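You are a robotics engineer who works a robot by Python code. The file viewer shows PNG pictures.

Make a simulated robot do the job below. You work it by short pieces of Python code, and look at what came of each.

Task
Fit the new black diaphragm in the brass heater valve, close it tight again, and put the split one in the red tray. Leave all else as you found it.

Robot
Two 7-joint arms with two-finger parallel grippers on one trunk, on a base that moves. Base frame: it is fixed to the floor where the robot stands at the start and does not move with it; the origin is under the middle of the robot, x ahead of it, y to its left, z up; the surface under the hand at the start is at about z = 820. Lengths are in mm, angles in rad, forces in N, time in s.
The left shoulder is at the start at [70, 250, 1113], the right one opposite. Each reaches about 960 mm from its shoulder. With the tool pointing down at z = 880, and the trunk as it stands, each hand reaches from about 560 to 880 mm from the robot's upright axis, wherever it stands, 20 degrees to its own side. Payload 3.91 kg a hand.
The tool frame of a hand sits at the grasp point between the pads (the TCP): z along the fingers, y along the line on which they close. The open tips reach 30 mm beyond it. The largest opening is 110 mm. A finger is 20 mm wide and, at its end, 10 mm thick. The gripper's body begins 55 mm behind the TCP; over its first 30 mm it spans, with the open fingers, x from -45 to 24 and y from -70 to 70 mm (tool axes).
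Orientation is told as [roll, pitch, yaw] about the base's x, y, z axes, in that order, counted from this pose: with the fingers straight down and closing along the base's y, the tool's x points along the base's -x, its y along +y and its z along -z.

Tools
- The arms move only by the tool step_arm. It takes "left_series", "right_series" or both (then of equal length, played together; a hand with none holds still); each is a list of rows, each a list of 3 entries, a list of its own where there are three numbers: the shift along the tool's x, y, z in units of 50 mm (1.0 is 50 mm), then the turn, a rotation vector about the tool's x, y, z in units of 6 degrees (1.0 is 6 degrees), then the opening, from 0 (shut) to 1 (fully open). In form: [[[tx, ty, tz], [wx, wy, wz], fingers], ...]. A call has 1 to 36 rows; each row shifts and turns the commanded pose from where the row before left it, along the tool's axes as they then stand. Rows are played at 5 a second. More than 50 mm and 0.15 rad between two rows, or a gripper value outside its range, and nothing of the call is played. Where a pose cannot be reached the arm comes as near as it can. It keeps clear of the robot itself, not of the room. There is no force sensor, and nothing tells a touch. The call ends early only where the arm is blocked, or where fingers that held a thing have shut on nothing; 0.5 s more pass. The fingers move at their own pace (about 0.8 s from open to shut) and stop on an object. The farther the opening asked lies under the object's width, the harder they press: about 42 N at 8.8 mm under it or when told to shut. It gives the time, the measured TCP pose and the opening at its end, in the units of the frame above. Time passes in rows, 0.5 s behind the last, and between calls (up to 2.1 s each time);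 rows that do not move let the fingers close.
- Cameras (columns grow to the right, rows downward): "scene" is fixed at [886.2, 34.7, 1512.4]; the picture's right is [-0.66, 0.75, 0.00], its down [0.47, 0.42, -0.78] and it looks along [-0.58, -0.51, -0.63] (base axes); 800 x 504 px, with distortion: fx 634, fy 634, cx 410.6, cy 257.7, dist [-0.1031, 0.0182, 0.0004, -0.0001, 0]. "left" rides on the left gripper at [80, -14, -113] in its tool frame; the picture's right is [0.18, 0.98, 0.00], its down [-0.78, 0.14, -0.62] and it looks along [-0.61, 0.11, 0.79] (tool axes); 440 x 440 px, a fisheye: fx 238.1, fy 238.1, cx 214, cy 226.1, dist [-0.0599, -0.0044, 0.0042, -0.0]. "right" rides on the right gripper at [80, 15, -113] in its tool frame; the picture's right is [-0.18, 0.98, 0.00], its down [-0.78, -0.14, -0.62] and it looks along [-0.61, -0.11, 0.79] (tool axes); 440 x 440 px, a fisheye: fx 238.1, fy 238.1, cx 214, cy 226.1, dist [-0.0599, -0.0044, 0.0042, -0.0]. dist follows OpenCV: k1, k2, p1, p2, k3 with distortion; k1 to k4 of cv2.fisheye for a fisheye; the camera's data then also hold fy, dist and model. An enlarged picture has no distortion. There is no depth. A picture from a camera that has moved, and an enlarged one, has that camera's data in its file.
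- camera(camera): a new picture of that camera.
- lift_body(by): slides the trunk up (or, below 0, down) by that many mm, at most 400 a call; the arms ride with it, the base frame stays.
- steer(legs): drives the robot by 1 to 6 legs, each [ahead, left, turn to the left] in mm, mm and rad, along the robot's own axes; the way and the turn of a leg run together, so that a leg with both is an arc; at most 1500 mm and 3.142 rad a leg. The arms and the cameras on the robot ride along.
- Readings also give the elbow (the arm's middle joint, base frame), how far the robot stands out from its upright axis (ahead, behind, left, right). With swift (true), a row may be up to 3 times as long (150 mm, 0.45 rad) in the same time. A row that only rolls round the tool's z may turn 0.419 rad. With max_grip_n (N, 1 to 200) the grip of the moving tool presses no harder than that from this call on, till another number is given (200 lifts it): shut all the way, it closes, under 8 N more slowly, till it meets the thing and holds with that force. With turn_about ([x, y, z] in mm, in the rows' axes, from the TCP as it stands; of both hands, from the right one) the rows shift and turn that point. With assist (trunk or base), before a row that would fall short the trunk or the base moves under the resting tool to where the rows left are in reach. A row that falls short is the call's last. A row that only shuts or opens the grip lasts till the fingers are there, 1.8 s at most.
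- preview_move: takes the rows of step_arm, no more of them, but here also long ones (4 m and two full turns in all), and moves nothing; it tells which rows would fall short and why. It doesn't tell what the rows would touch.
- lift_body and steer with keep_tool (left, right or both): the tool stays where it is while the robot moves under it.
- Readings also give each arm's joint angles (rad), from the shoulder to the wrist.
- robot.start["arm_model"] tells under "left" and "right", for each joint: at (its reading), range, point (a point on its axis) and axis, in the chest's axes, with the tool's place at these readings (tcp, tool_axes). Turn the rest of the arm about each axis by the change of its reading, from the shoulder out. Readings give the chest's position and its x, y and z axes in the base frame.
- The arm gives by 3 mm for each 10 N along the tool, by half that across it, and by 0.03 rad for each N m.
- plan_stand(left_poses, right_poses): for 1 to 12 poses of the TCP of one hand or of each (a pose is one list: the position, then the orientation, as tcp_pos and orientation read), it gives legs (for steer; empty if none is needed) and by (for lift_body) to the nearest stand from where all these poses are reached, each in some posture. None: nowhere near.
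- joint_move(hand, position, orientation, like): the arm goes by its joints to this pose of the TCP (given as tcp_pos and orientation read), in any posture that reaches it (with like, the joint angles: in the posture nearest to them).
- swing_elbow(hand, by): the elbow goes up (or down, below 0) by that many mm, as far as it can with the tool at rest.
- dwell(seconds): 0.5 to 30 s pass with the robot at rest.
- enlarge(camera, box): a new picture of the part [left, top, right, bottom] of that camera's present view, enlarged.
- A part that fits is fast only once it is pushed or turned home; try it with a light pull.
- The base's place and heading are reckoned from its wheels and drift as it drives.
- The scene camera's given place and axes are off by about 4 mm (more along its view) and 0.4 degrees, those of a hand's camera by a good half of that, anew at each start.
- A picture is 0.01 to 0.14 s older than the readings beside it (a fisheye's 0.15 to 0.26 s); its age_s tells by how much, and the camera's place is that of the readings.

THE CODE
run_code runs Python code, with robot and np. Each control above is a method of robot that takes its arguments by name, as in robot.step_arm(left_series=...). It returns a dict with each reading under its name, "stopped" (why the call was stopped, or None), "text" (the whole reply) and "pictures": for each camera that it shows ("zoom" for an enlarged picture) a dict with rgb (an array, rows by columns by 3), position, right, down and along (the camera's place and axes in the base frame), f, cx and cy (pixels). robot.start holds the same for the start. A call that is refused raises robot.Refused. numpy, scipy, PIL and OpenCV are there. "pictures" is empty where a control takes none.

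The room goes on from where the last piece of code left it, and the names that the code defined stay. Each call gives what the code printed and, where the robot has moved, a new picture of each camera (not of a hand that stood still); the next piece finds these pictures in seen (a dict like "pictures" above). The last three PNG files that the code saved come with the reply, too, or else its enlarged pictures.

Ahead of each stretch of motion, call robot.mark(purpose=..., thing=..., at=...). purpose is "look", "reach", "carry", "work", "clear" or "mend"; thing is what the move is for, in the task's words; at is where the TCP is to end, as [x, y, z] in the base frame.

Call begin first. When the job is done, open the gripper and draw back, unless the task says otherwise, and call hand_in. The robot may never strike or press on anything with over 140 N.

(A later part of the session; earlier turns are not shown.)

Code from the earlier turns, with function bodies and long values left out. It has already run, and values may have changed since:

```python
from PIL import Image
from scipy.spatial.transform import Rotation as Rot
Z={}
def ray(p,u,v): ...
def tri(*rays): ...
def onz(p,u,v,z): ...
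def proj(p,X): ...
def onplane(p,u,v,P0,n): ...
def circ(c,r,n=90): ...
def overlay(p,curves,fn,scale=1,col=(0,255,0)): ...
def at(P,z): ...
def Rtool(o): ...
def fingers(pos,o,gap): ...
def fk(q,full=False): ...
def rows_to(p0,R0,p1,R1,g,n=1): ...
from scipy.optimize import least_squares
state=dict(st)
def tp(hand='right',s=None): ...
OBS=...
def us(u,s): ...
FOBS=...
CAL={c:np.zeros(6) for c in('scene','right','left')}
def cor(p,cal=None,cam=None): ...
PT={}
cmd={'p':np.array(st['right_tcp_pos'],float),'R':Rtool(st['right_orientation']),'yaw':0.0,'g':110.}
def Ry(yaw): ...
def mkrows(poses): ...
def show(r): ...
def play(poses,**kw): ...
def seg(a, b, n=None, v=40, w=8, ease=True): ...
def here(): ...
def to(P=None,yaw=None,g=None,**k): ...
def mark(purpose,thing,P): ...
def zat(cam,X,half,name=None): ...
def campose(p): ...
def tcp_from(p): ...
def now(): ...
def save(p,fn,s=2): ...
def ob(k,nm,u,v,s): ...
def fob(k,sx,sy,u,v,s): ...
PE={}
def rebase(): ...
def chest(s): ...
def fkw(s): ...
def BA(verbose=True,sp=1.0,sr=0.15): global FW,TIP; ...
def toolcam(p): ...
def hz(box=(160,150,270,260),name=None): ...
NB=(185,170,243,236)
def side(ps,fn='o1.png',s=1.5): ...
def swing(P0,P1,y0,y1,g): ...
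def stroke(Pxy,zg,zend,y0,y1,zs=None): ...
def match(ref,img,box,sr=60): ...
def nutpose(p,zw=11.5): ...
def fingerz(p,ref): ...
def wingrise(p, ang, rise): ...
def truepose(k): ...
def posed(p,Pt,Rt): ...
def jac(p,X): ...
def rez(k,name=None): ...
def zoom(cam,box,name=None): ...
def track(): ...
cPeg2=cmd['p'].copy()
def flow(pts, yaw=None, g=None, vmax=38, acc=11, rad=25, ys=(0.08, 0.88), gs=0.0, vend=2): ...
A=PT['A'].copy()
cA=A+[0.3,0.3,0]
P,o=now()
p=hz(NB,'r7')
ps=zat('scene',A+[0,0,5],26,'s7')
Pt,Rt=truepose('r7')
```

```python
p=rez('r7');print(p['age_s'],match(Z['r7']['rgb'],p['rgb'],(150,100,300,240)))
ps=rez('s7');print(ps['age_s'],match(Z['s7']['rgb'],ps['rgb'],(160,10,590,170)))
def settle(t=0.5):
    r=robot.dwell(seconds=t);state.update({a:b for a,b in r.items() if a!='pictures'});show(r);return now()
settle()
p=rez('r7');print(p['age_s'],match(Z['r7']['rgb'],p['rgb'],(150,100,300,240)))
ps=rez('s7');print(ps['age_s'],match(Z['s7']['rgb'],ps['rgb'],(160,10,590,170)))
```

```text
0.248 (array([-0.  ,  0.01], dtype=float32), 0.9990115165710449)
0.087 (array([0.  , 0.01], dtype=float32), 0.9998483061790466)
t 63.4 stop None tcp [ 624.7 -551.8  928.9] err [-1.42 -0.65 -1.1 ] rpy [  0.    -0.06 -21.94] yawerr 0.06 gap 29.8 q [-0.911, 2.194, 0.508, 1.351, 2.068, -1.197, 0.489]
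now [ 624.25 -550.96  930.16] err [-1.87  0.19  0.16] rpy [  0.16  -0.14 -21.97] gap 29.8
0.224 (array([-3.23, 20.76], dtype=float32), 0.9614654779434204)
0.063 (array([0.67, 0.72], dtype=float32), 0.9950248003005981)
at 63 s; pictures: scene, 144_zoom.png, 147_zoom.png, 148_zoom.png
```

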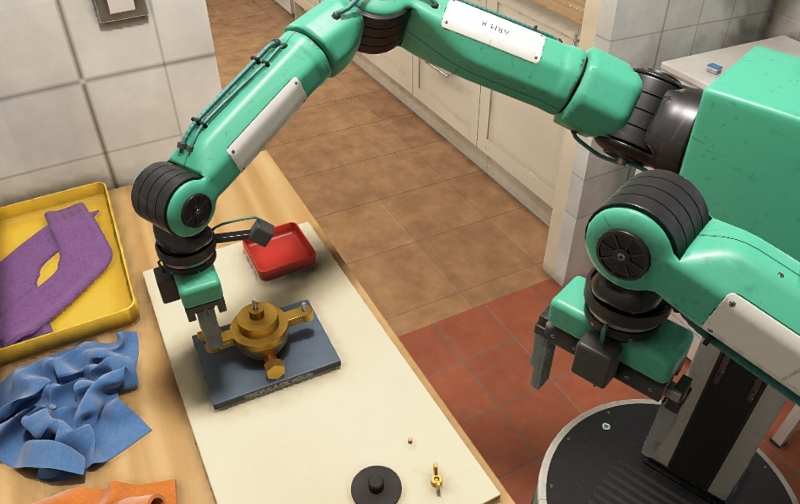

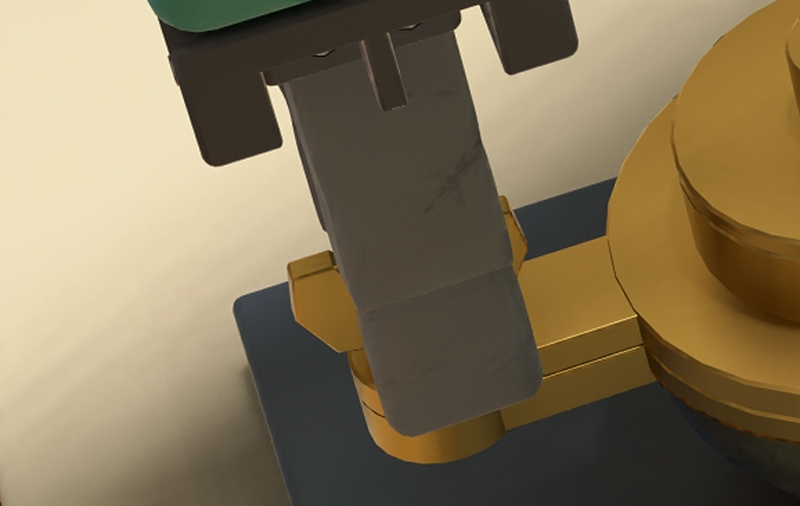

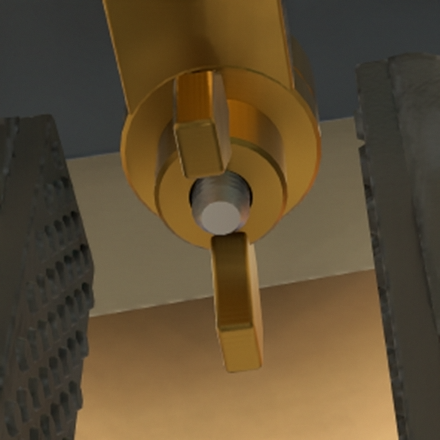

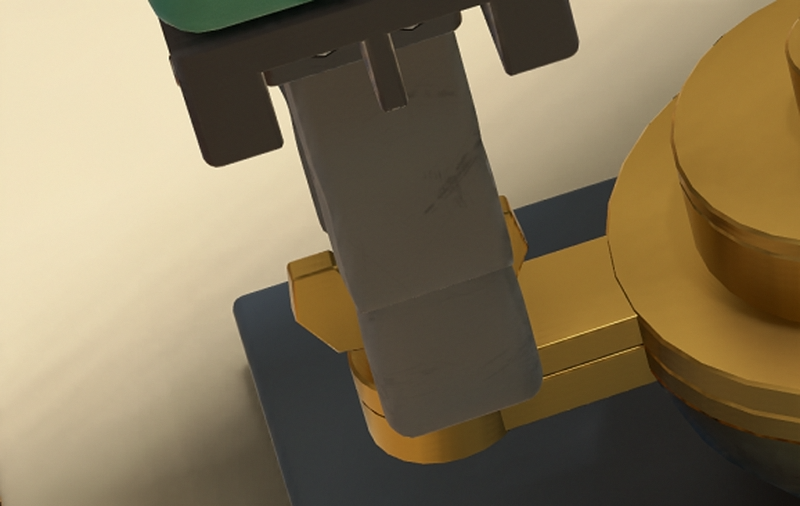

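```python
OBS[:]=[o for o in OBS if o[1]!='nut6']
for k,p in Z.items():
    if p['cam']=='right' and p['st']['time'] in(2.6,4.1,8.2,56.8,62.9):p['st']=dict(p['st'],time=-p['st']['time'])
def BA(verbose=True,sp=1.0,sr=0.15):
    global TIP,FW
    names=sorted({o[1] for o in OBS});keys={o[0] for o in OBS}|{o[0] for o in FOBS}
    times=sorted({Z[k]['st']['time'] for k in keys});N=20+3*len(names)
    x0=np.concatenate([np.zeros(18),[30,10]]+[tri(*[ray(Z[o[0]],o[2],o[3]) for o in OBS if o[1]==nm])[0] for nm in names]+[np.zeros(7*len(times))])
    def res(x,lab=False):
        cal={'scene':x[:6],'right':x[6:12],'left':x[12:18]};r=[];L=[]
        pe={t:x[N+7*i:N+7*i+7] for i,t in enumerate(times)};dR={t:Rot.from_rotvec(np.radians(v[3:6])).as_matrix() for t,v in pe.items()}
        cp={k:cor(Z[k],cal) for k in keys}
        for k,p in cp.items():
            if p['cam']=='right':
                t=p['st']['time'];P=tp('right',p['st'])[0]
                p['position']=P+pe[t][:3]+dR[t]@(p['position']-P)
                for a in('right','down','along'):p[a]=dR[t]@p[a]
        def e(k,X,u,v,s):
            p=cp[k];d=(X-p['position'])@p['along'];ee=(proj(p,X)[0]-[u,v])/p['f']*d;r.extend(ee/s);return ee
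        for k,nm,u,v in OBS:
            i=names.index(nm);L.append((k,nm,e(k,x[20+3*i:23+3*i],u,v,0.6 if nm in('k1','k4') else 0.3 if nm=='knob' else 0.15)))
        for k,h,sx,sy,u,v in FOBS:
            P,R,g=tp(h,Z[k]['st']);t=Z[k]['st']['time']
            if h=='right':P=P+pe[t][:3];R=dR[t]@R;g=g+0.7+pe[t][6]
            L.append((k,(sx,sy),e(k,P+R@[sx*x[19],sy*g/2,x[18]],u,v,0.2 if h=='right' else 1.5)))
        r.extend(x[:6]/[3,3,5,.3,.3,.3]);r.extend(x[6:12]/[1.6,1.6,2.5,.2,.2,.2]);r.extend(x[12:18]/[2,2,2.7,.22,.22,.22])
        r.append((x[18]-30)/.2);r.append((x[19]-10)/.5)
        r.append((x[22+3*names.index('A')]-x[22+3*names.index('B')])/.1)
        r.append((x[22+3*names.index('k1')]-x[22+3*names.index('k4')])/.4)
        r.append((x[22+3*names.index('peg1')]-x[22+3*names.index('peg2')])/.1)
        for t,v in pe.items():r.extend(v/([sp,sp,sp,sr,sr,sr,.4] if t>=0 else [2,2,3,.25,.25,.5,.4]))
        return L if lab else np.array(r)
    s=least_squares(res,x0);x=s.x;sd=np.sqrt(np.diag(np.linalg.inv(s.jac.T@s.jac)))
    CAL.update({'scene':x[:6],'right':x[6:12],'left':x[12:18]});TIP,FW=x[18:20]
    for i,nm in enumerate(names):PT[nm]=x[20+3*i:23+3*i];print(nm,PT[nm],sd[20+3*i:23+3*i])
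    for i,t in enumerate(times):
        PE[t]=x[N+7*i:N+7*i+7]
        if verbose:print('pose',t,PE[t])
    print(CAL,'tip',x[18:20],'sd cam',sd[6:12],'cost',s.cost)
    if verbose:
        for l in res(x,True):
            if np.linalg.norm(l[2])>0.3:print(l)
def carry_obs(k0,k1,half=40):
    p=rez(k0,k1)
    for k,nm,u,v in list(OBS):
        if k==k0 and nm!='boss':
            d,q=match(Z[k0]['rgb'],p['rgb'],(int(u-half),int(v-half),int(u+half),int(v+half)),80);print(nm,d,q);OBS.append((k1,nm,u+d[0],v+d[1]))
carry_obs('r7','r8',25);carry_obs('r7B','r8B',42);carry_obs('r7pin','r8pin',32)
BA();Pt,Rt=truepose('r8');print('stud in tool',Rt.T@(PT['A']-Pt),PT['A']-Pt)
def eul(R):return Rot.from_matrix(R@np.diag([-1.,1,-1])).as_euler('xyz')
overlay(cor(ps),fingers(Pt,eul(Rt),30.5)+[circ(PT['A'],2)],'o2.png',1.5)
```

```text
A [-3.03 21.1 ] 0.9725382924079895
B [ -9.74 -13.33] 0.9530507326126099
pin [-7.74 16.46] 0.9769607782363892
A [ 626.27 -551.46  906.1 ] [0.49 0.57 0.62]
B [ 504.7  -501.06  906.11] [0.45 0.5  0.62]
boss [ 565.49 -526.15  923.36] [0.45 0.52 0.62]
k1 [ 509.89 -429.21  846.34] [0.65 0.65 0.98]
k4 [ 457.82 -555.49  846.21] [0.72 0.93 1.01]
knob [ 613.75 -261.14  850.86] [0.59 0.53 0.79]
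peg1 [ 538.17 -274.97  838.71] [0.52 0.5  0.77]
peg2 [ 560.43 -214.15  838.7 ] [0.57 0.56 0.78]
pin [ 565.47 -526.23  939.98] [0.45 0.52 0.61]
pose -62.9 [ 0.48 -0.41  3.12 -0.    0.14 -0.12  0.  ]
pose -56.8 [ 0.07 -0.86  0.17 -0.01 -0.    0.02  0.  ]
pose -8.2 [ 0.4  -0.4  -0.85 -0.23  0.08 -0.25 -0.  ]
pose -4.1 [ 1.94  1.51  1.24  0.01  0.27 -0.07  0.19]
pose -2.6 [ 0.02  0.2  -1.07 -0.16 -0.2   0.04  0.46]
pose 0.0 [-0.13  0.76 -1.05 -0.13 -0.11  0.09  0.69]
pose 2.6 [-0.02  0.42 -0.44  0.01 -0.   -0.02 -0.14]
pose 4.1 [ 0.18 -0.1  -0.02 -0.   -0.   -0.   -0.  ]
pose 56.8 [-0.6  -0.23  0.4  -0.    0.01  0.    0.25]
pose 63.4 [ 0.23  0.1  -0.25 -0.02  0.04 -0.08  0.  ]
{'scene': array([-2.17, -0.18,  3.26, -0.32, -0.02, -0.02]), 'right': array([ 0.19, -2.28,  0.53,  0.05, -0.06, -0.11]), 'left': array([-0.04,  1.16, -4.36,  0.04, -0.07, -0.02])} tip [30.    9.87] sd cam [0.3  0.31 0.44 0.09 0.1  0.08] cost 28.44636353830337
('sD', 'knob', array([ 0.02, -0.31]))
('r2D', 'knob', array([0.3 , 0.14]))
('r3c1', 'k1', array([-0.3 ,  0.13]))
('s3c1', 'k1', array([0.28, 0.34]))
('r3c4', 'k4', array([0.1, 0.5]))
('s2', 'k4', array([ 0.47, -0.26]))
('r3knob', 'knob', array([-0.3, -0. ]))
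('sFl', (-1, -1), array([0.38, 0.95]))
('sFl', (1, -1), array([0.26, 0.85]))
('rF1', (-1, -1), array([0.1 , 0.32]))
true [ 624.48 -550.86  929.91] [  0.12  -0.11 -22.05] minus cmd [-1.64  0.29 -0.09]
stud in tool [-1.84  0.06 23.81] [  1.79  -0.6  -23.81]
at 63 s; pictures: o2.png
```

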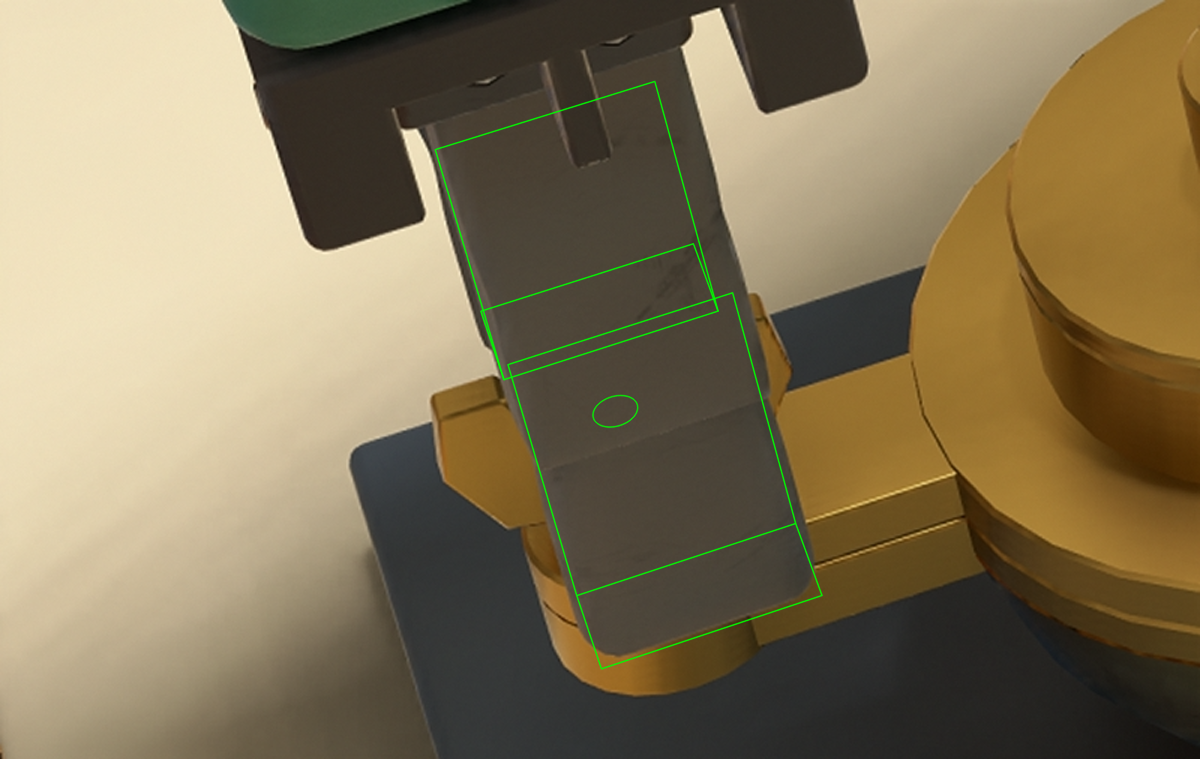

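```python
cA=cmd['p']+[1.45,-.55,0]
play([(at(cA,925.3),-22,30),(at(cA,925.3),-22,30),(at(cA,925.3),-22,0)])
mark('work','far wing nut (unscrew)',at(PT['A'],932))
play(swing(at(cA,925.3),at(cA,926.3),-22,158,0));nA=1
pics=[zoom('scene',[180,315,240,360])];hp=[hz(NB)];print(nutpose(hp[-1]))
for i in range(3):
    zg=925.8+0.5*(nA-1)
    play(stroke(cA,zg,zg+1.2,-23,158));nA+=1
    pics.append(zoom('scene',[180,315,240,360]));hp.append(hz(NB));print(nutpose(hp[-1]))
side(hp,'o1.png',1);Image.fromarray(np.hstack([p['rgb'][80:450,220:560] for p in pics])).save('o2.png')
```

```text
t 64.4 stop None tcp [ 626.4 -553.7  925.7] err [-1.17 -2.    0.4 ] rpy [  0.     0.06 -21.94] yawerr 0.06 gap 12.6 q [-0.927, 2.199, 0.511, 1.339, 2.072, -1.192, 0.483]
t 66.7 stop None tcp [ 626.1 -553.3  925.1] err [-1.47 -1.6  -1.2 ] rpy [  0.06   0.06 158.08] yawerr 0.08 gap 12.6 q [-0.997, 2.138, 0.667, 1.34, 1.965, -1.264, -2.621]
(np.float64(-1.7509116723542817), array([ 3.91,  0.62, 11.5 ]), 0.81, 0.62)
t 72.1 stop None tcp [ 625.6 -553.   925.2] err [-1.97 -1.3  -1.8 ] rpy [  0.17  -0.29 158.02] yawerr 0.02 gap 12.6 q [-1.002, 2.138, 0.674, 1.339, 1.963, -1.271, -2.618]
(np.float64(-0.804375153622616), array([ 4.46,  0.56, 11.5 ]), 0.81, 0.59)
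t 77.5 stop None tcp [ 627.2 -552.   925.8] err [-0.37 -0.3  -1.7 ] rpy [  0.06  -0.29 158.02] yawerr 0.02 gap 12.6 q [-1.005, 2.136, 0.681, 1.335, 1.963, -1.276, -2.62]
(np.float64(-0.06564130904545366), array([ 4.54,  0.62, 11.5 ]), 0.78, 0.64)
t 82.9 stop None tcp [ 626.5 -552.2  926.5] err [-1.07 -0.5  -1.5 ] rpy [  0.23  -0.46 158.19] yawerr 0.19 gap 12.6 q [-1.007, 2.136, 0.684, 1.333, 1.96, -1.281, -2.621]
(np.float64(0.8760877847805127), array([ 5.  ,  0.67, 11.5 ]), 0.77, 0.6)
at 83 s; pictures: scene, right, o1.png, o2.png
```

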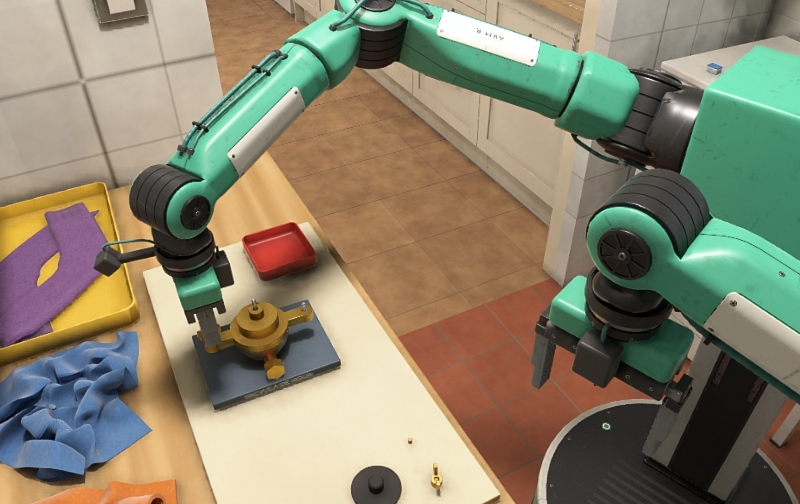

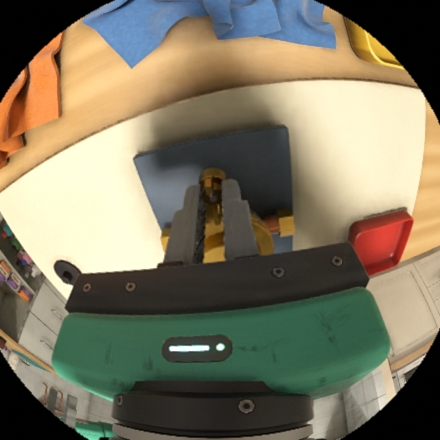

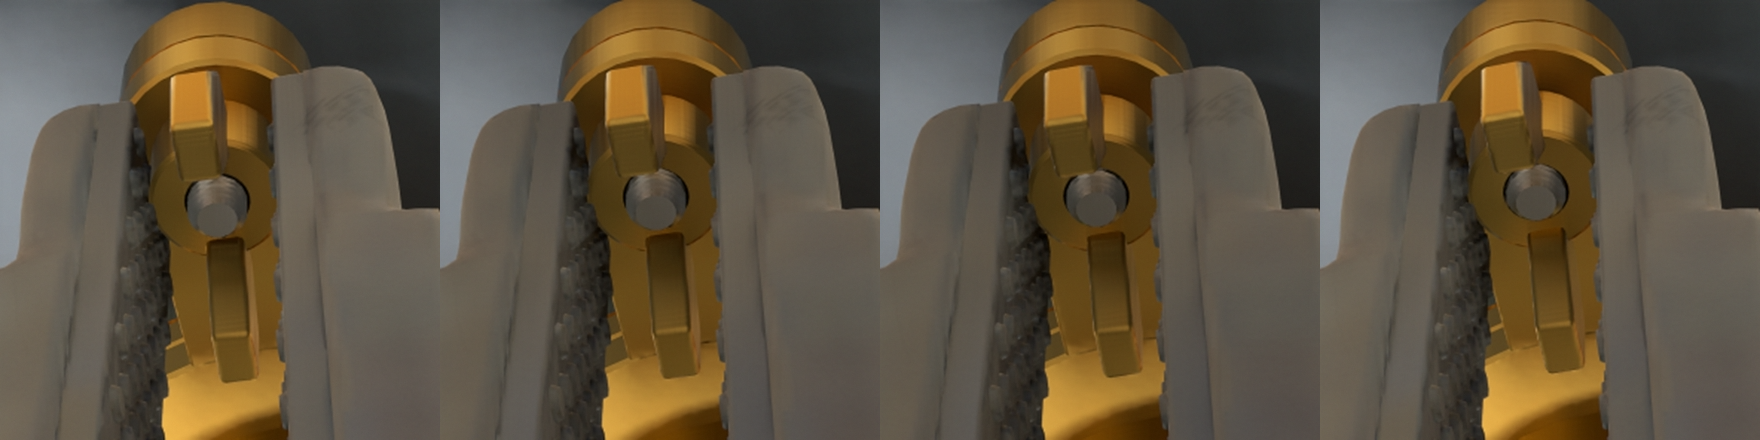

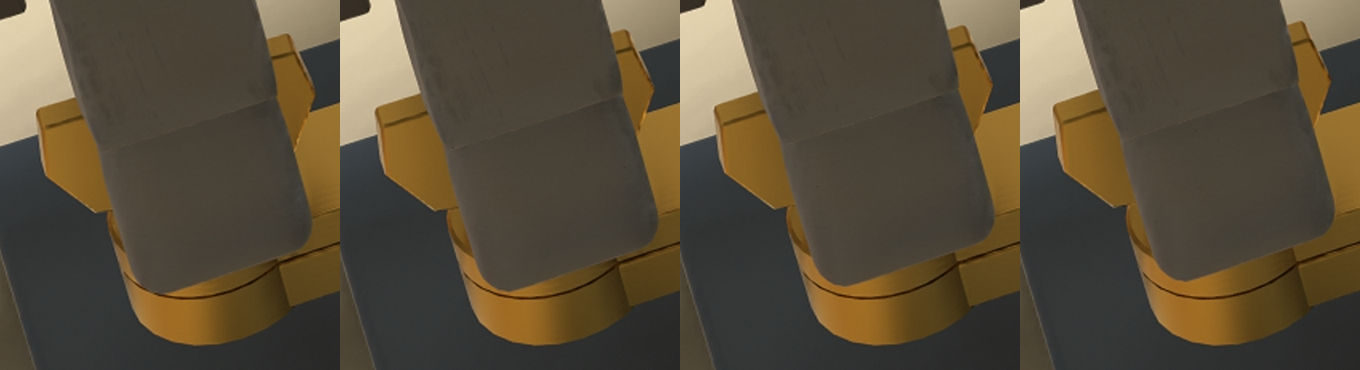

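```python
E=(PT['A']-PT['B']);E[2]=0;E/=np.linalg.norm(E);Nn=np.array([-E[1],E[0],0]);YV=np.degrees(np.arctan2(E[1],E[0]));print(E,YV)
cA=cA-1.5*E
refA=pics[-1];pxA=(proj(cor(refA),A+[0,0,1])-proj(cor(refA),A))[0]
pics=[];hp=[];zprev=2
for i in range(5):
    zg=925.8+0.5*(nA-1)
    play(stroke(cA,zg,zg+(1.2 if nA<7 else 2.3),-21.7,158));nA+=1
    pics.append(zoom('scene',[180,315,240,360]));hp.append(hz(NB))
    d1,q1=match(refA['rgb'],pics[-1]['rgb'],(240,165,285,215),60);d2,q2=match(refA['rgb'],pics[-1]['rgb'],(495,90,535,150),60)
    z=2+(d1[1]+d2[1])/2/pxA[1];print(nA,z,q1,q2,nutpose(hp[-1]))
    if z-zprev>1.3:break
    zprev=z
side(hp,'o1.png',.8);Image.fromarray(np.hstack([p['rgb'][50:450,220:560] for p in pics])).save('o2.png')
```

```text
[ 0.92 -0.38  0.  ] -22.516625913347713
t 88.2 stop None tcp [ 627.  -552.5  927.3] err [ 0.81 -1.37 -1.2 ] rpy [  0.17   0.29 157.85] yawerr -0.15 gap 12.6 q [-1.0, 2.131, 0.684, 1.344, 1.951, -1.272, -2.609]
5 2.356275123323525 0.9936092495918274 0.9625242948532104 (np.float64(0.9435424456363354), array([ 3.3 ,  0.63, 11.5 ]), 0.75, 0.73)
t 93.7 stop None tcp [ 626.5 -552.7  929. ] err [ 0.31 -1.57  0.  ] rpy [  0.     0.   157.74] yawerr -0.26 gap 12.6 q [-0.993, 2.133, 0.677, 1.342, 1.96, -1.272, -2.613]
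6 2.728503509548532 0.9940961599349976 0.9425607323646545 (np.float64(0.11283826962554952), array([ 4.03,  0.65, 11.5 ]), 0.76, 0.73)
t 99.2 stop None tcp [ 627.7 -553.   929.1] err [ 1.51 -1.87 -0.4 ] rpy [ -0.17   0.17 157.91] yawerr -0.09 gap 12.6 q [-1.004, 2.124, 0.698, 1.344, 1.946, -1.279, -2.611]
7 3.0124117022132735 0.9716782569885254 0.9233909845352173 (np.float64(-0.7924679348712753), array([ 3.13,  0.65, 11.5 ]), 0.78, 0.79)
t 104.6 stop None tcp [ 627.3 -552.8  929. ] err [ 1.11 -1.67 -2.1 ] rpy [ -0.06   0.11 157.85] yawerr -0.15 gap 12.6 q [-1.004, 2.124, 0.7, 1.346, 1.946, -1.281, -2.609]
8 3.390601922639882 0.9907614588737488 0.9115886688232422 (np.float64(-1.3190497821923115), array([ 3.27,  0.59, 11.5 ]), 0.78, 0.79)
t 110.7 stop None tcp [ 626.6 -552.9  930.6] err [ 0.41 -1.77 -1.  ] rpy [  0.17   0.23 158.19] yawerr 0.19 gap 12.6 q [-1.004, 2.121, 0.71, 1.344, 1.936, -1.292, -2.613]
9 4.1395914974864985 0.9920265674591064 0.8928927779197693 (np.float64(-1.5816414573019055), array([ 4.58,  0.78, 11.5 ]), 0.75, 0.76)
at 111 s; pictures: scene, right, o1.png, o2.png
```

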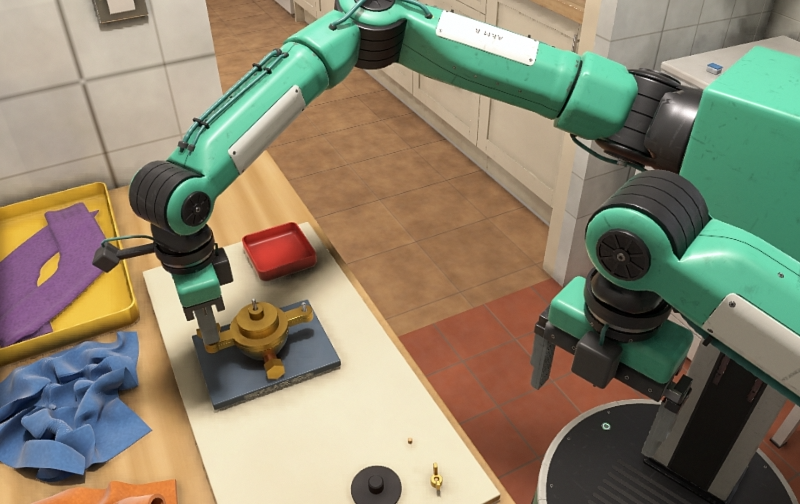

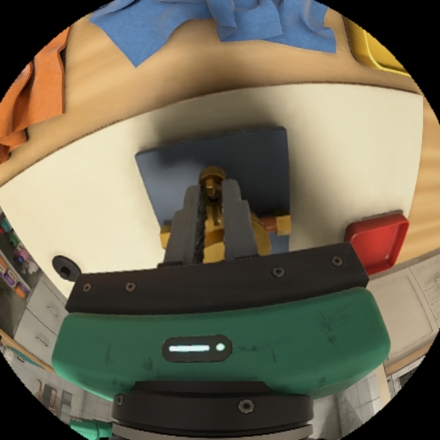

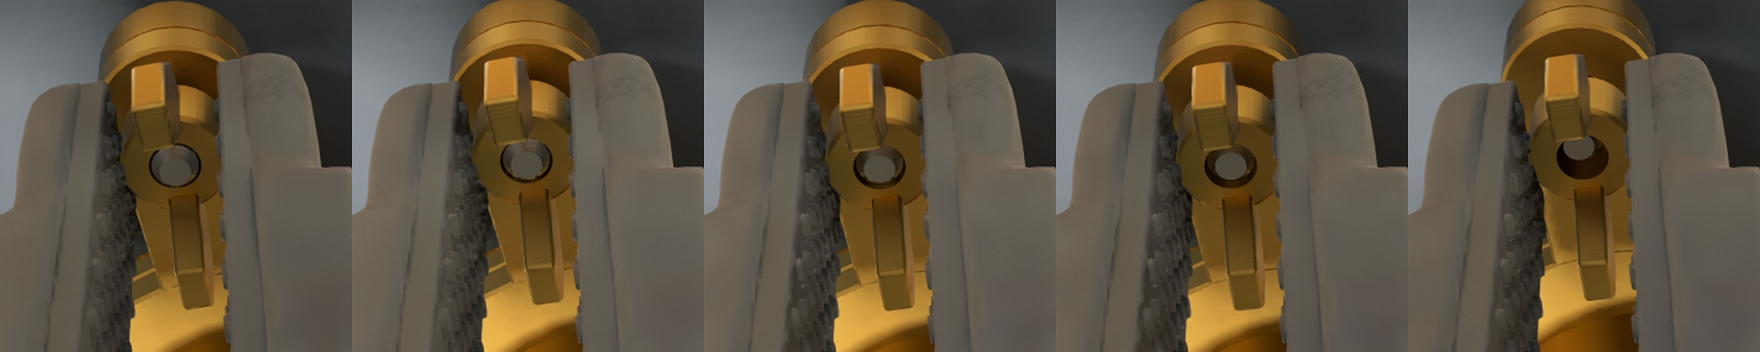

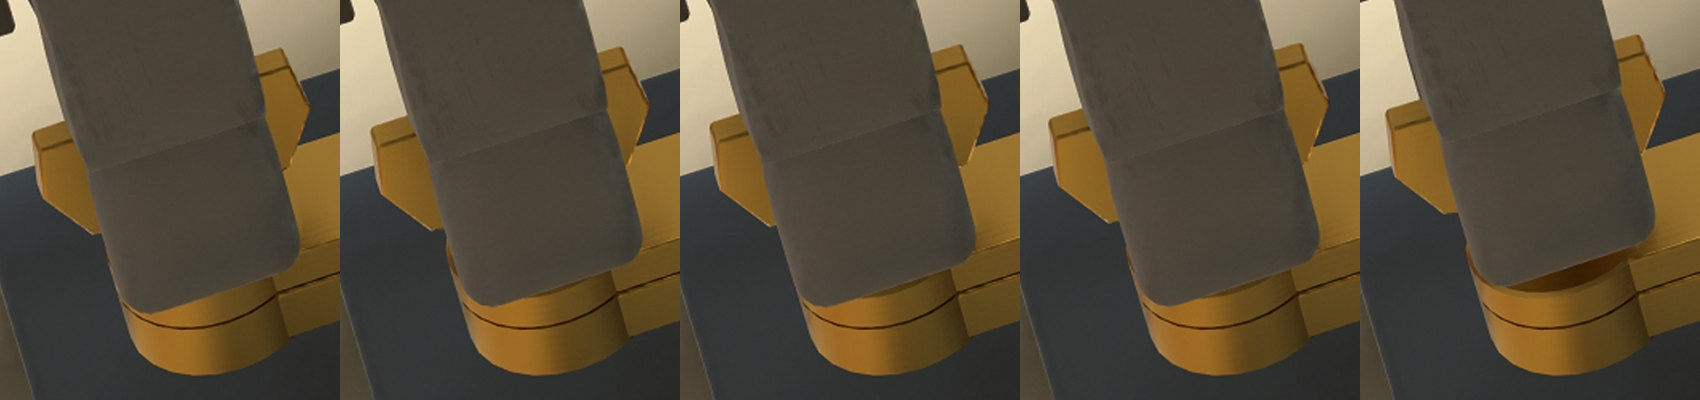

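```python
mark('carry','far wing nut (to its peg)',at(PT['peg1'],863))
play([(at(cA,z),158,0) for z in(934,936)])
p=zoom('scene',[180,315,240,360]);d,q=match(pics[-1]['rgb'],p['rgb'],(310,120,500,210),60);print(d,q,pxA,d[1]/pxA[1])
side([hp[-1],hz(NB)]);Image.fromarray(np.hstack([a['rgb'][50:450,220:560] for a in(pics[-1],p)])).save('o2.png')
```

```text
t 111.4 stop None tcp [ 626.6 -553.2  936.6] err [ 0.41 -2.07  0.6 ] rpy [  0.17   0.23 158.14] yawerr 0.14 gap 12.6 q [-0.997, 2.121, 0.71, 1.344, 1.937, -1.3, -2.609]
[ -6.7  -29.72] 0.9782576560974121 [-1.69 -5.82] 5.104252624384372
at 111 s; pictures: scene, right, o1.png, o2.png
```

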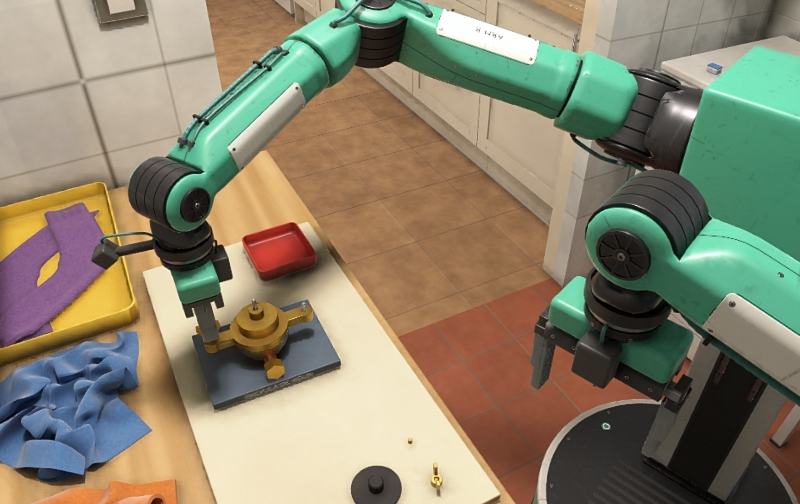

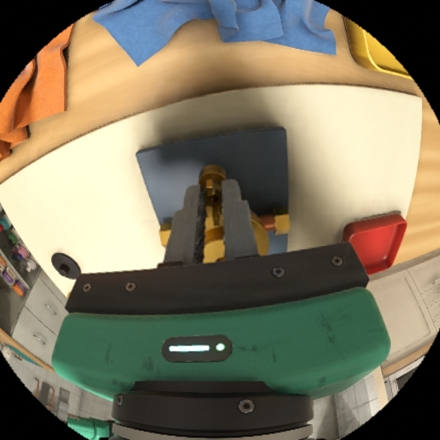

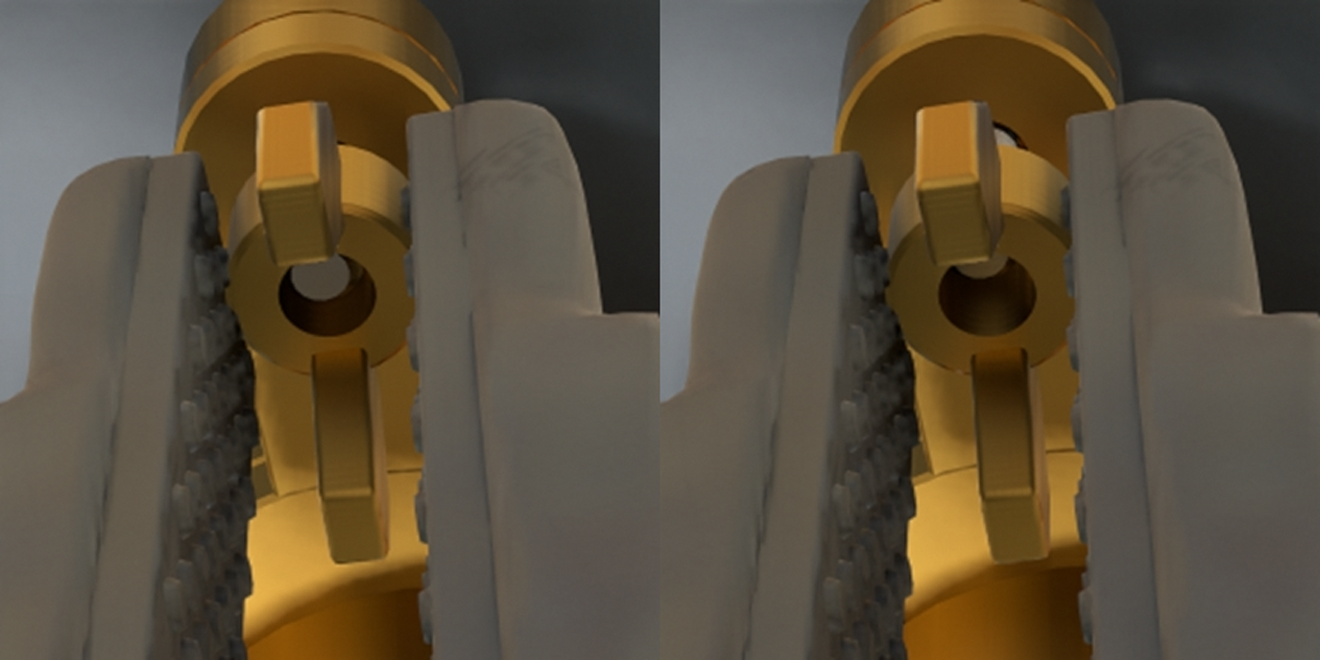

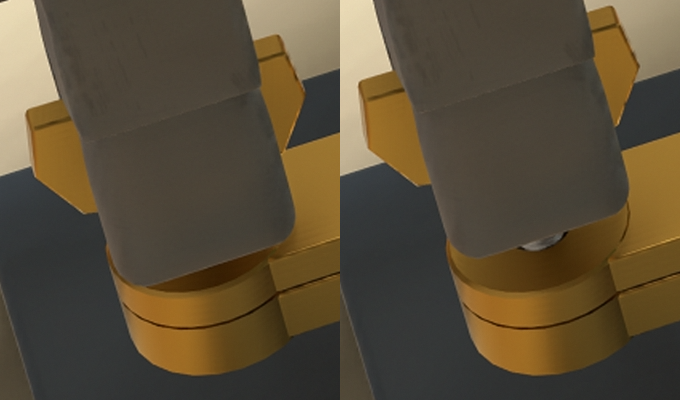

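```python
c1=PT['peg1']+[0.2,2.4,0]
play(flow([at(cA,992),at(c1,905),at(c1,876)],yaw=45,ys=(0.12,0.9)))
P,o=settle()
p=hz(NB,'r9');save(p,'o1.png',2)
ps=zat('scene',PT['peg1']+[0,0,8],26,'s9');overlay(cor(ps),[circ(PT['peg1']-[0,0,7],2.7)],'o2.png',1.5)
side([zat('right',PT['knob']-[0,0,5],32,'r9k'),zat('right',PT['peg2'],28,'r9p')],'o3.png')
```

```text
t 115.4 stop None tcp [ 538.5 -274.6  875.9] err [ 0.13 -2.03 -0.1 ] rpy [-0.52  0.17 44.81] yawerr -0.19 gap 12.6 q [-0.963, 2.429, 0.62, 1.95, 1.848, -0.953, 0.147]
t 115.9 stop None tcp [ 538.4 -275.   875.6] err [ 0.03 -2.43 -0.4 ] rpy [-0.52  0.17 44.81] yawerr -0.19 gap 12.6 q [-0.963, 2.428, 0.618, 1.95, 1.85, -0.953, 0.145]
now [ 538.99 -273.97  876.67] err [ 0.62 -1.4   0.67] rpy [-0.23  0.06 44.89] gap 12.6
at 116 s; pictures: scene, right, o1.png, o2.png, o3.png
```

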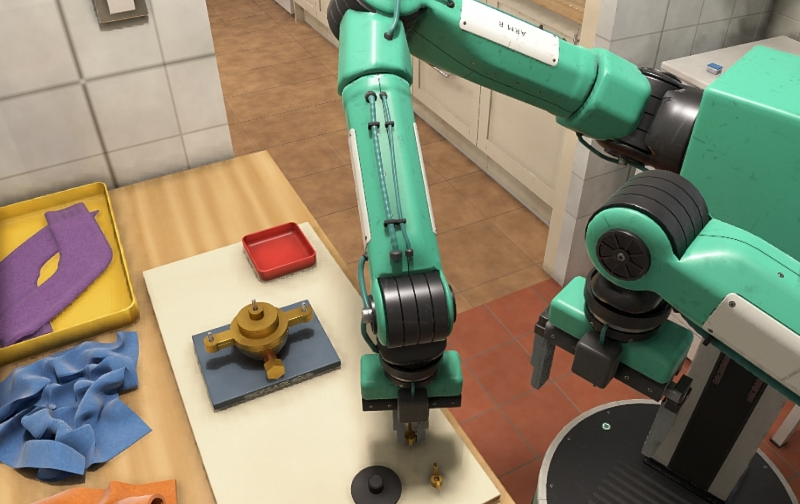

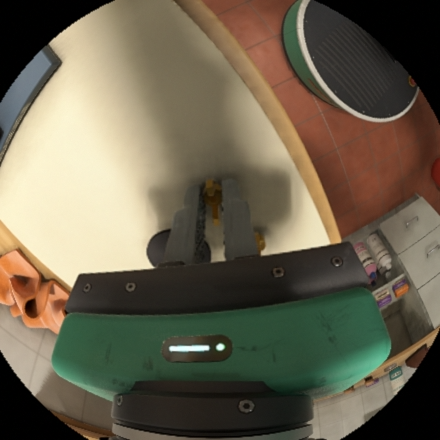

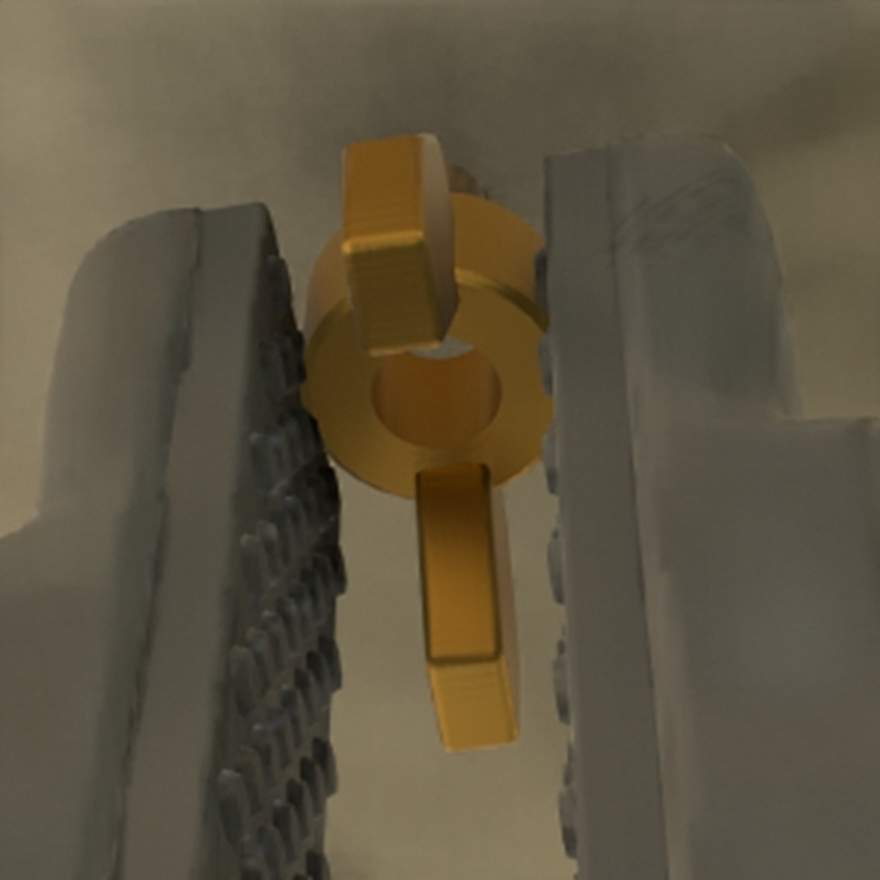

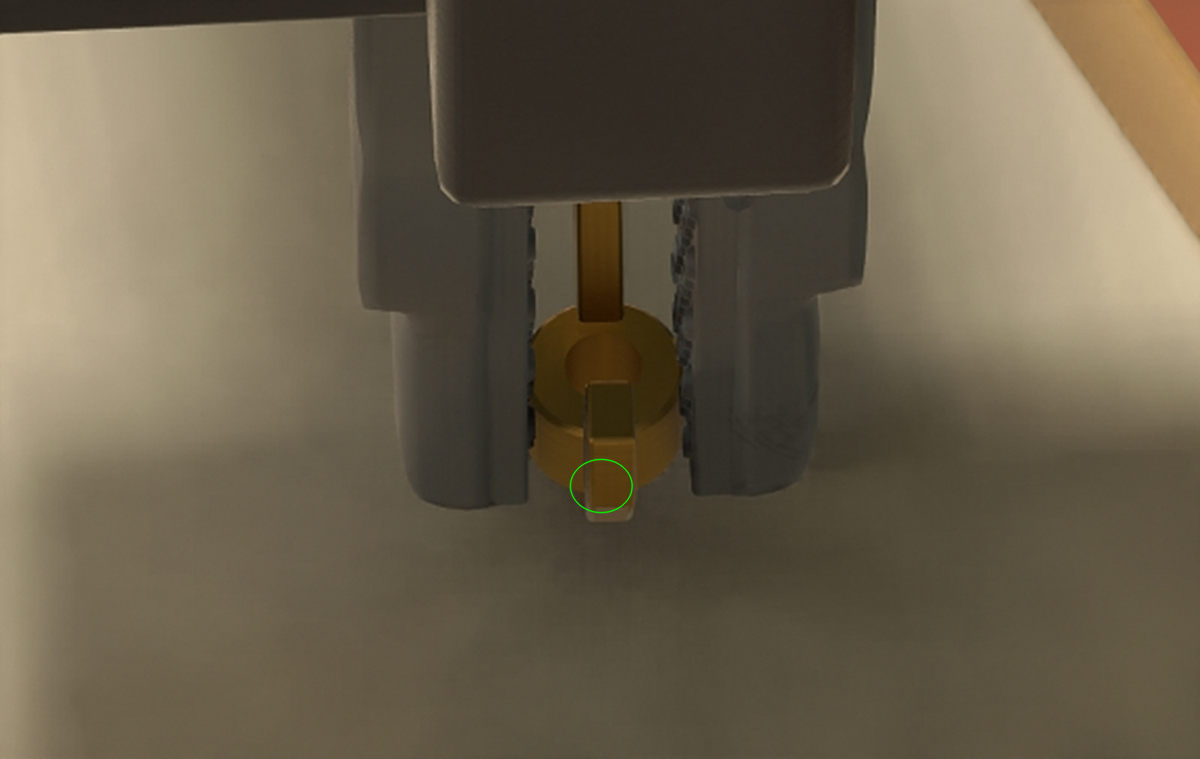

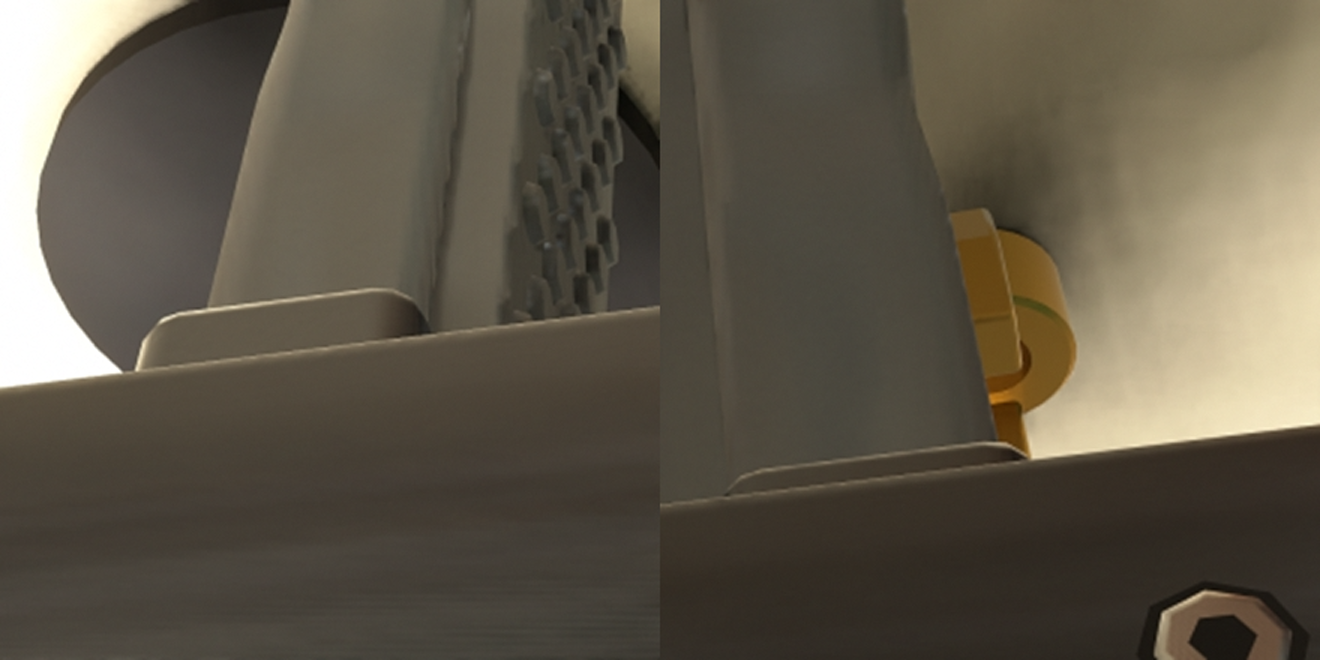

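```python
def locate(fing=(),pts=(),rims=(),held=None,ks=None,kr=None):
    # fing: finger corners in the scene zoom; pts / rims: known points and circle edges in hand zooms; held: one point seen in both
    s=Z[kr]['st'];P0=np.array(s['right_tcp_pos']);R0=Rtool(s['right_orientation']);cs=cor(Z[ks]) if ks else None
    def un(x):return P0+x[:3],Rot.from_rotvec(np.radians(x[3:6])).as_matrix()@R0
    def err(p,X,u,v):return (proj(p,X)[0]-[u,v])/p['f']*((X-p['position'])@p['along'])
    def res(x):
        P,R=un(x);r=list(x[:3]/1.2)+list(x[3:6]/.15)
        for sx,sy,u,v in fing:r+=list(err(cs,P+R@[sx*FW,sy*(s['right_finger_gap']+1.5)/2,30],u,v)/.25)
        for k,X,u,v in pts:r+=list(err(posed(Z[k],P,R),X,u,v)/.15)
        for k,X,rad,u,v in rims:r.append((np.linalg.norm(onz(posed(Z[k],P,R),u,v,X[2])-X)-rad)/.25)
        if held:
            X=P+R@x[6:9];r+=list(err(cs,X,*held[0])/.15)+list(err(posed(Z[kr],P,R),X,*held[1])/.1)
        return np.array(r)
    sol=least_squares(res,np.r_[np.zeros(6),[0,0,23] if held else []]);P,R=un(sol.x)
    print('hand',P,np.degrees(eul(R)),'minus cmd',P-cmd['p'],'cost',round(sol.cost,1),'sd',np.sqrt(np.diag(np.linalg.inv(sol.jac.T@sol.jac)))[:3],'held in tool',sol.x[6:])
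    return P,R,(P+R@sol.x[6:9] if held else None)
def U(u,v,s):return (us(u,s),us(v,s))
pb=PT['peg1']-[0,0,7]
Pt,Rt,X=locate(fing=[(-1,-1,*U(527,502,1.5)),(-1,1,*U(694,494,1.5))],rims=[('r9',pb,2.7,*U(u,v,2)) for u,v in((450,166),(470,176),(483,194))],held=(U(603,367,1.5),U(436,389,2)),ks='s9',kr='r9')
print(X-PT['peg1'])
overlay(posed(Z['r9'],Pt,Rt),[circ(pb,2.7),circ(X,3.3)],'o1.png',2)
```

```text
hand [ 538.63 -274.23  875.55] [-0.23  0.07 44.9 ] minus cmd [ 0.26 -1.65 -0.45] cost 1.2 sd [0.15 0.17 0.26] held in tool [ 0.04  0.08 25.36]
[ 0.43  0.68 11.48]
at 116 s; pictures: o1.png
```

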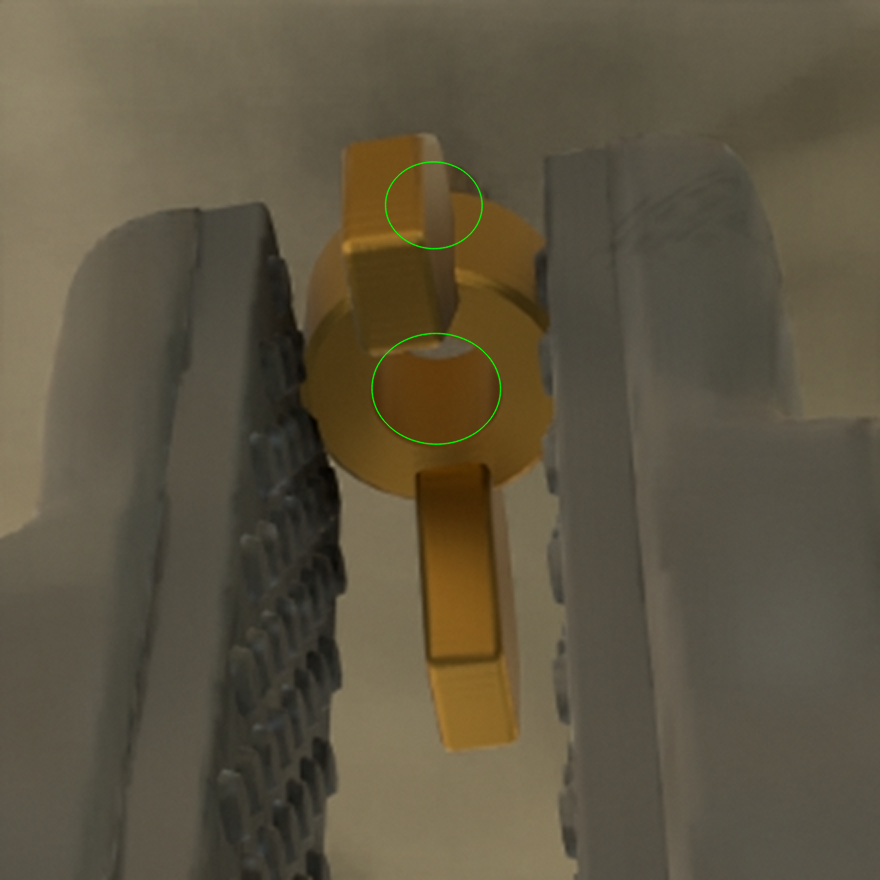

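```python
c0=cmd['p'].copy()
play([(c0+[-.4,-.6,-z],45,0) for z in(1.2,3.2,5.5,7.7,9.2,9.2)])
ps=rez('s9');d,q=match(Z['s9']['rgb'],ps['rgb'],(230,170,340,345),100);print(d,q,jac(cor(ps),X))
save(ps,'o1.png',1);save(hz(NB),'o2.png',1.5)
```

```text
t 117.3 stop None tcp [ 538.7 -274.4  865.9] err [ 0.73 -1.23 -0.9 ] rpy [-0.29  0.11 44.86] yawerr -0.14 gap 12.6 q [-0.981, 2.433, 0.613, 1.944, 1.838, -0.937, 0.15]
[-0.74 41.31] 0.9241079092025757 [[-5.11  5.81 -0.  ]
 [ 4.95  4.35 -4.61]]
at 117 s; pictures: scene, right, o1.png, o2.png
```

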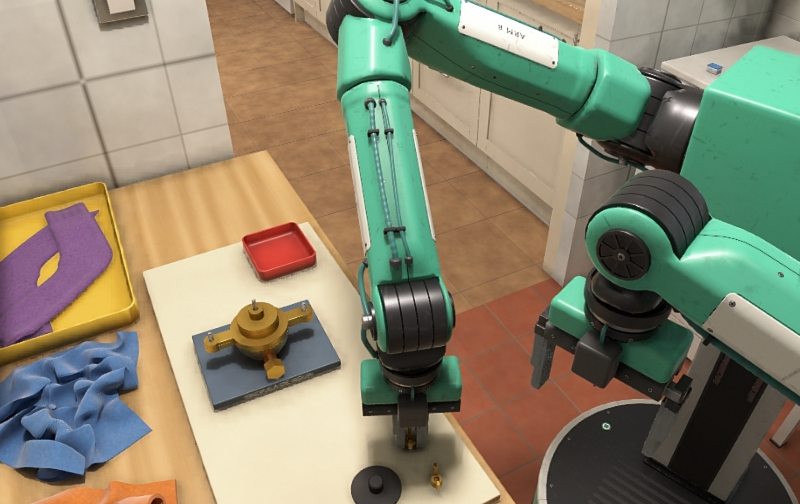

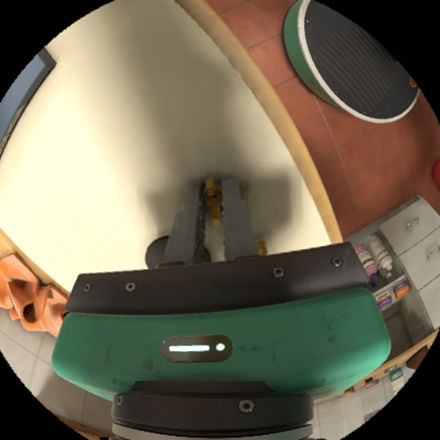

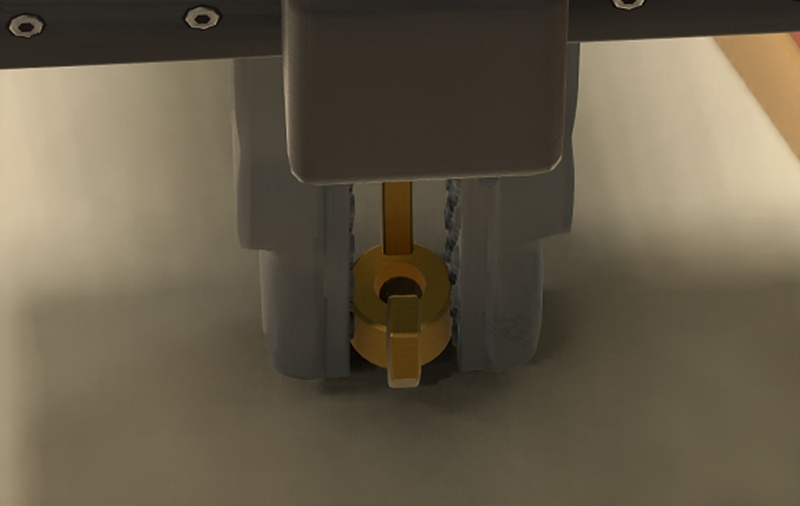

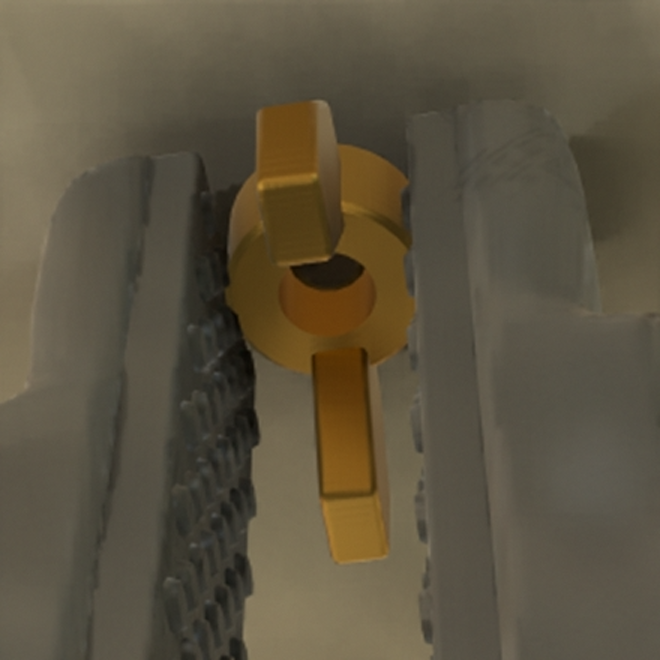

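```python
cPeg1=cmd['p'].copy();C=(PT['A']+PT['B'])/2;cC=C+[0.5,0,0]
mark('clear','far wing nut',cPeg1)
play([(cPeg1,45,30)])
mark('reach','lid of the brass heater valve',at(C,926))
play(flow([at(cPeg1,920),at(cC,1012),at(cC,930)],yaw=YV,g=76,gs=0.3,ys=(0.2,0.8)))
P,o=settle()
side([zat('right',PT['B'],28,'r10B'),zat('right',PT['pin']-[0,0,8],30,'r10pin')])
save(zoom('scene',[190,270,340,400],'s10'),'o2.png',1.5)
save(rez('s9','sPeg1'),'o3.png',1)
```

```text
t 117.9 stop None tcp [ 538.7 -273.9  865.1] err [ 0.73 -0.73 -1.7 ] rpy [-0.29  0.11 44.86] yawerr -0.14 gap 29.6 q [-0.981, 2.433, 0.613, 1.944, 1.838, -0.937, 0.15]
t 121.2 stop None tcp [ 566.2 -527.9  930.3] err [ 0.21 -1.64  0.3 ] rpy [ -0.11  -0.46 -22.63] yawerr -0.12 gap 76.4 q [-0.71, 2.117, 0.358, 1.613, 1.986, -1.152, 0.637]
t 121.7 stop None tcp [ 566.3 -526.9  929.2] err [ 0.31 -0.64 -0.8 ] rpy [ -0.06  -0.34 -22.46] yawerr 0.06 gap 76.4 q [-0.712, 2.119, 0.36, 1.609, 1.988, -1.152, 0.635]
now [ 566.44 -526.39  930.63] err [ 0.45 -0.13  0.63] rpy [ -0.01  -0.45 -22.55] gap 76.4
at 122 s; pictures: scene, right, o1.png, o2.png, o3.png
```

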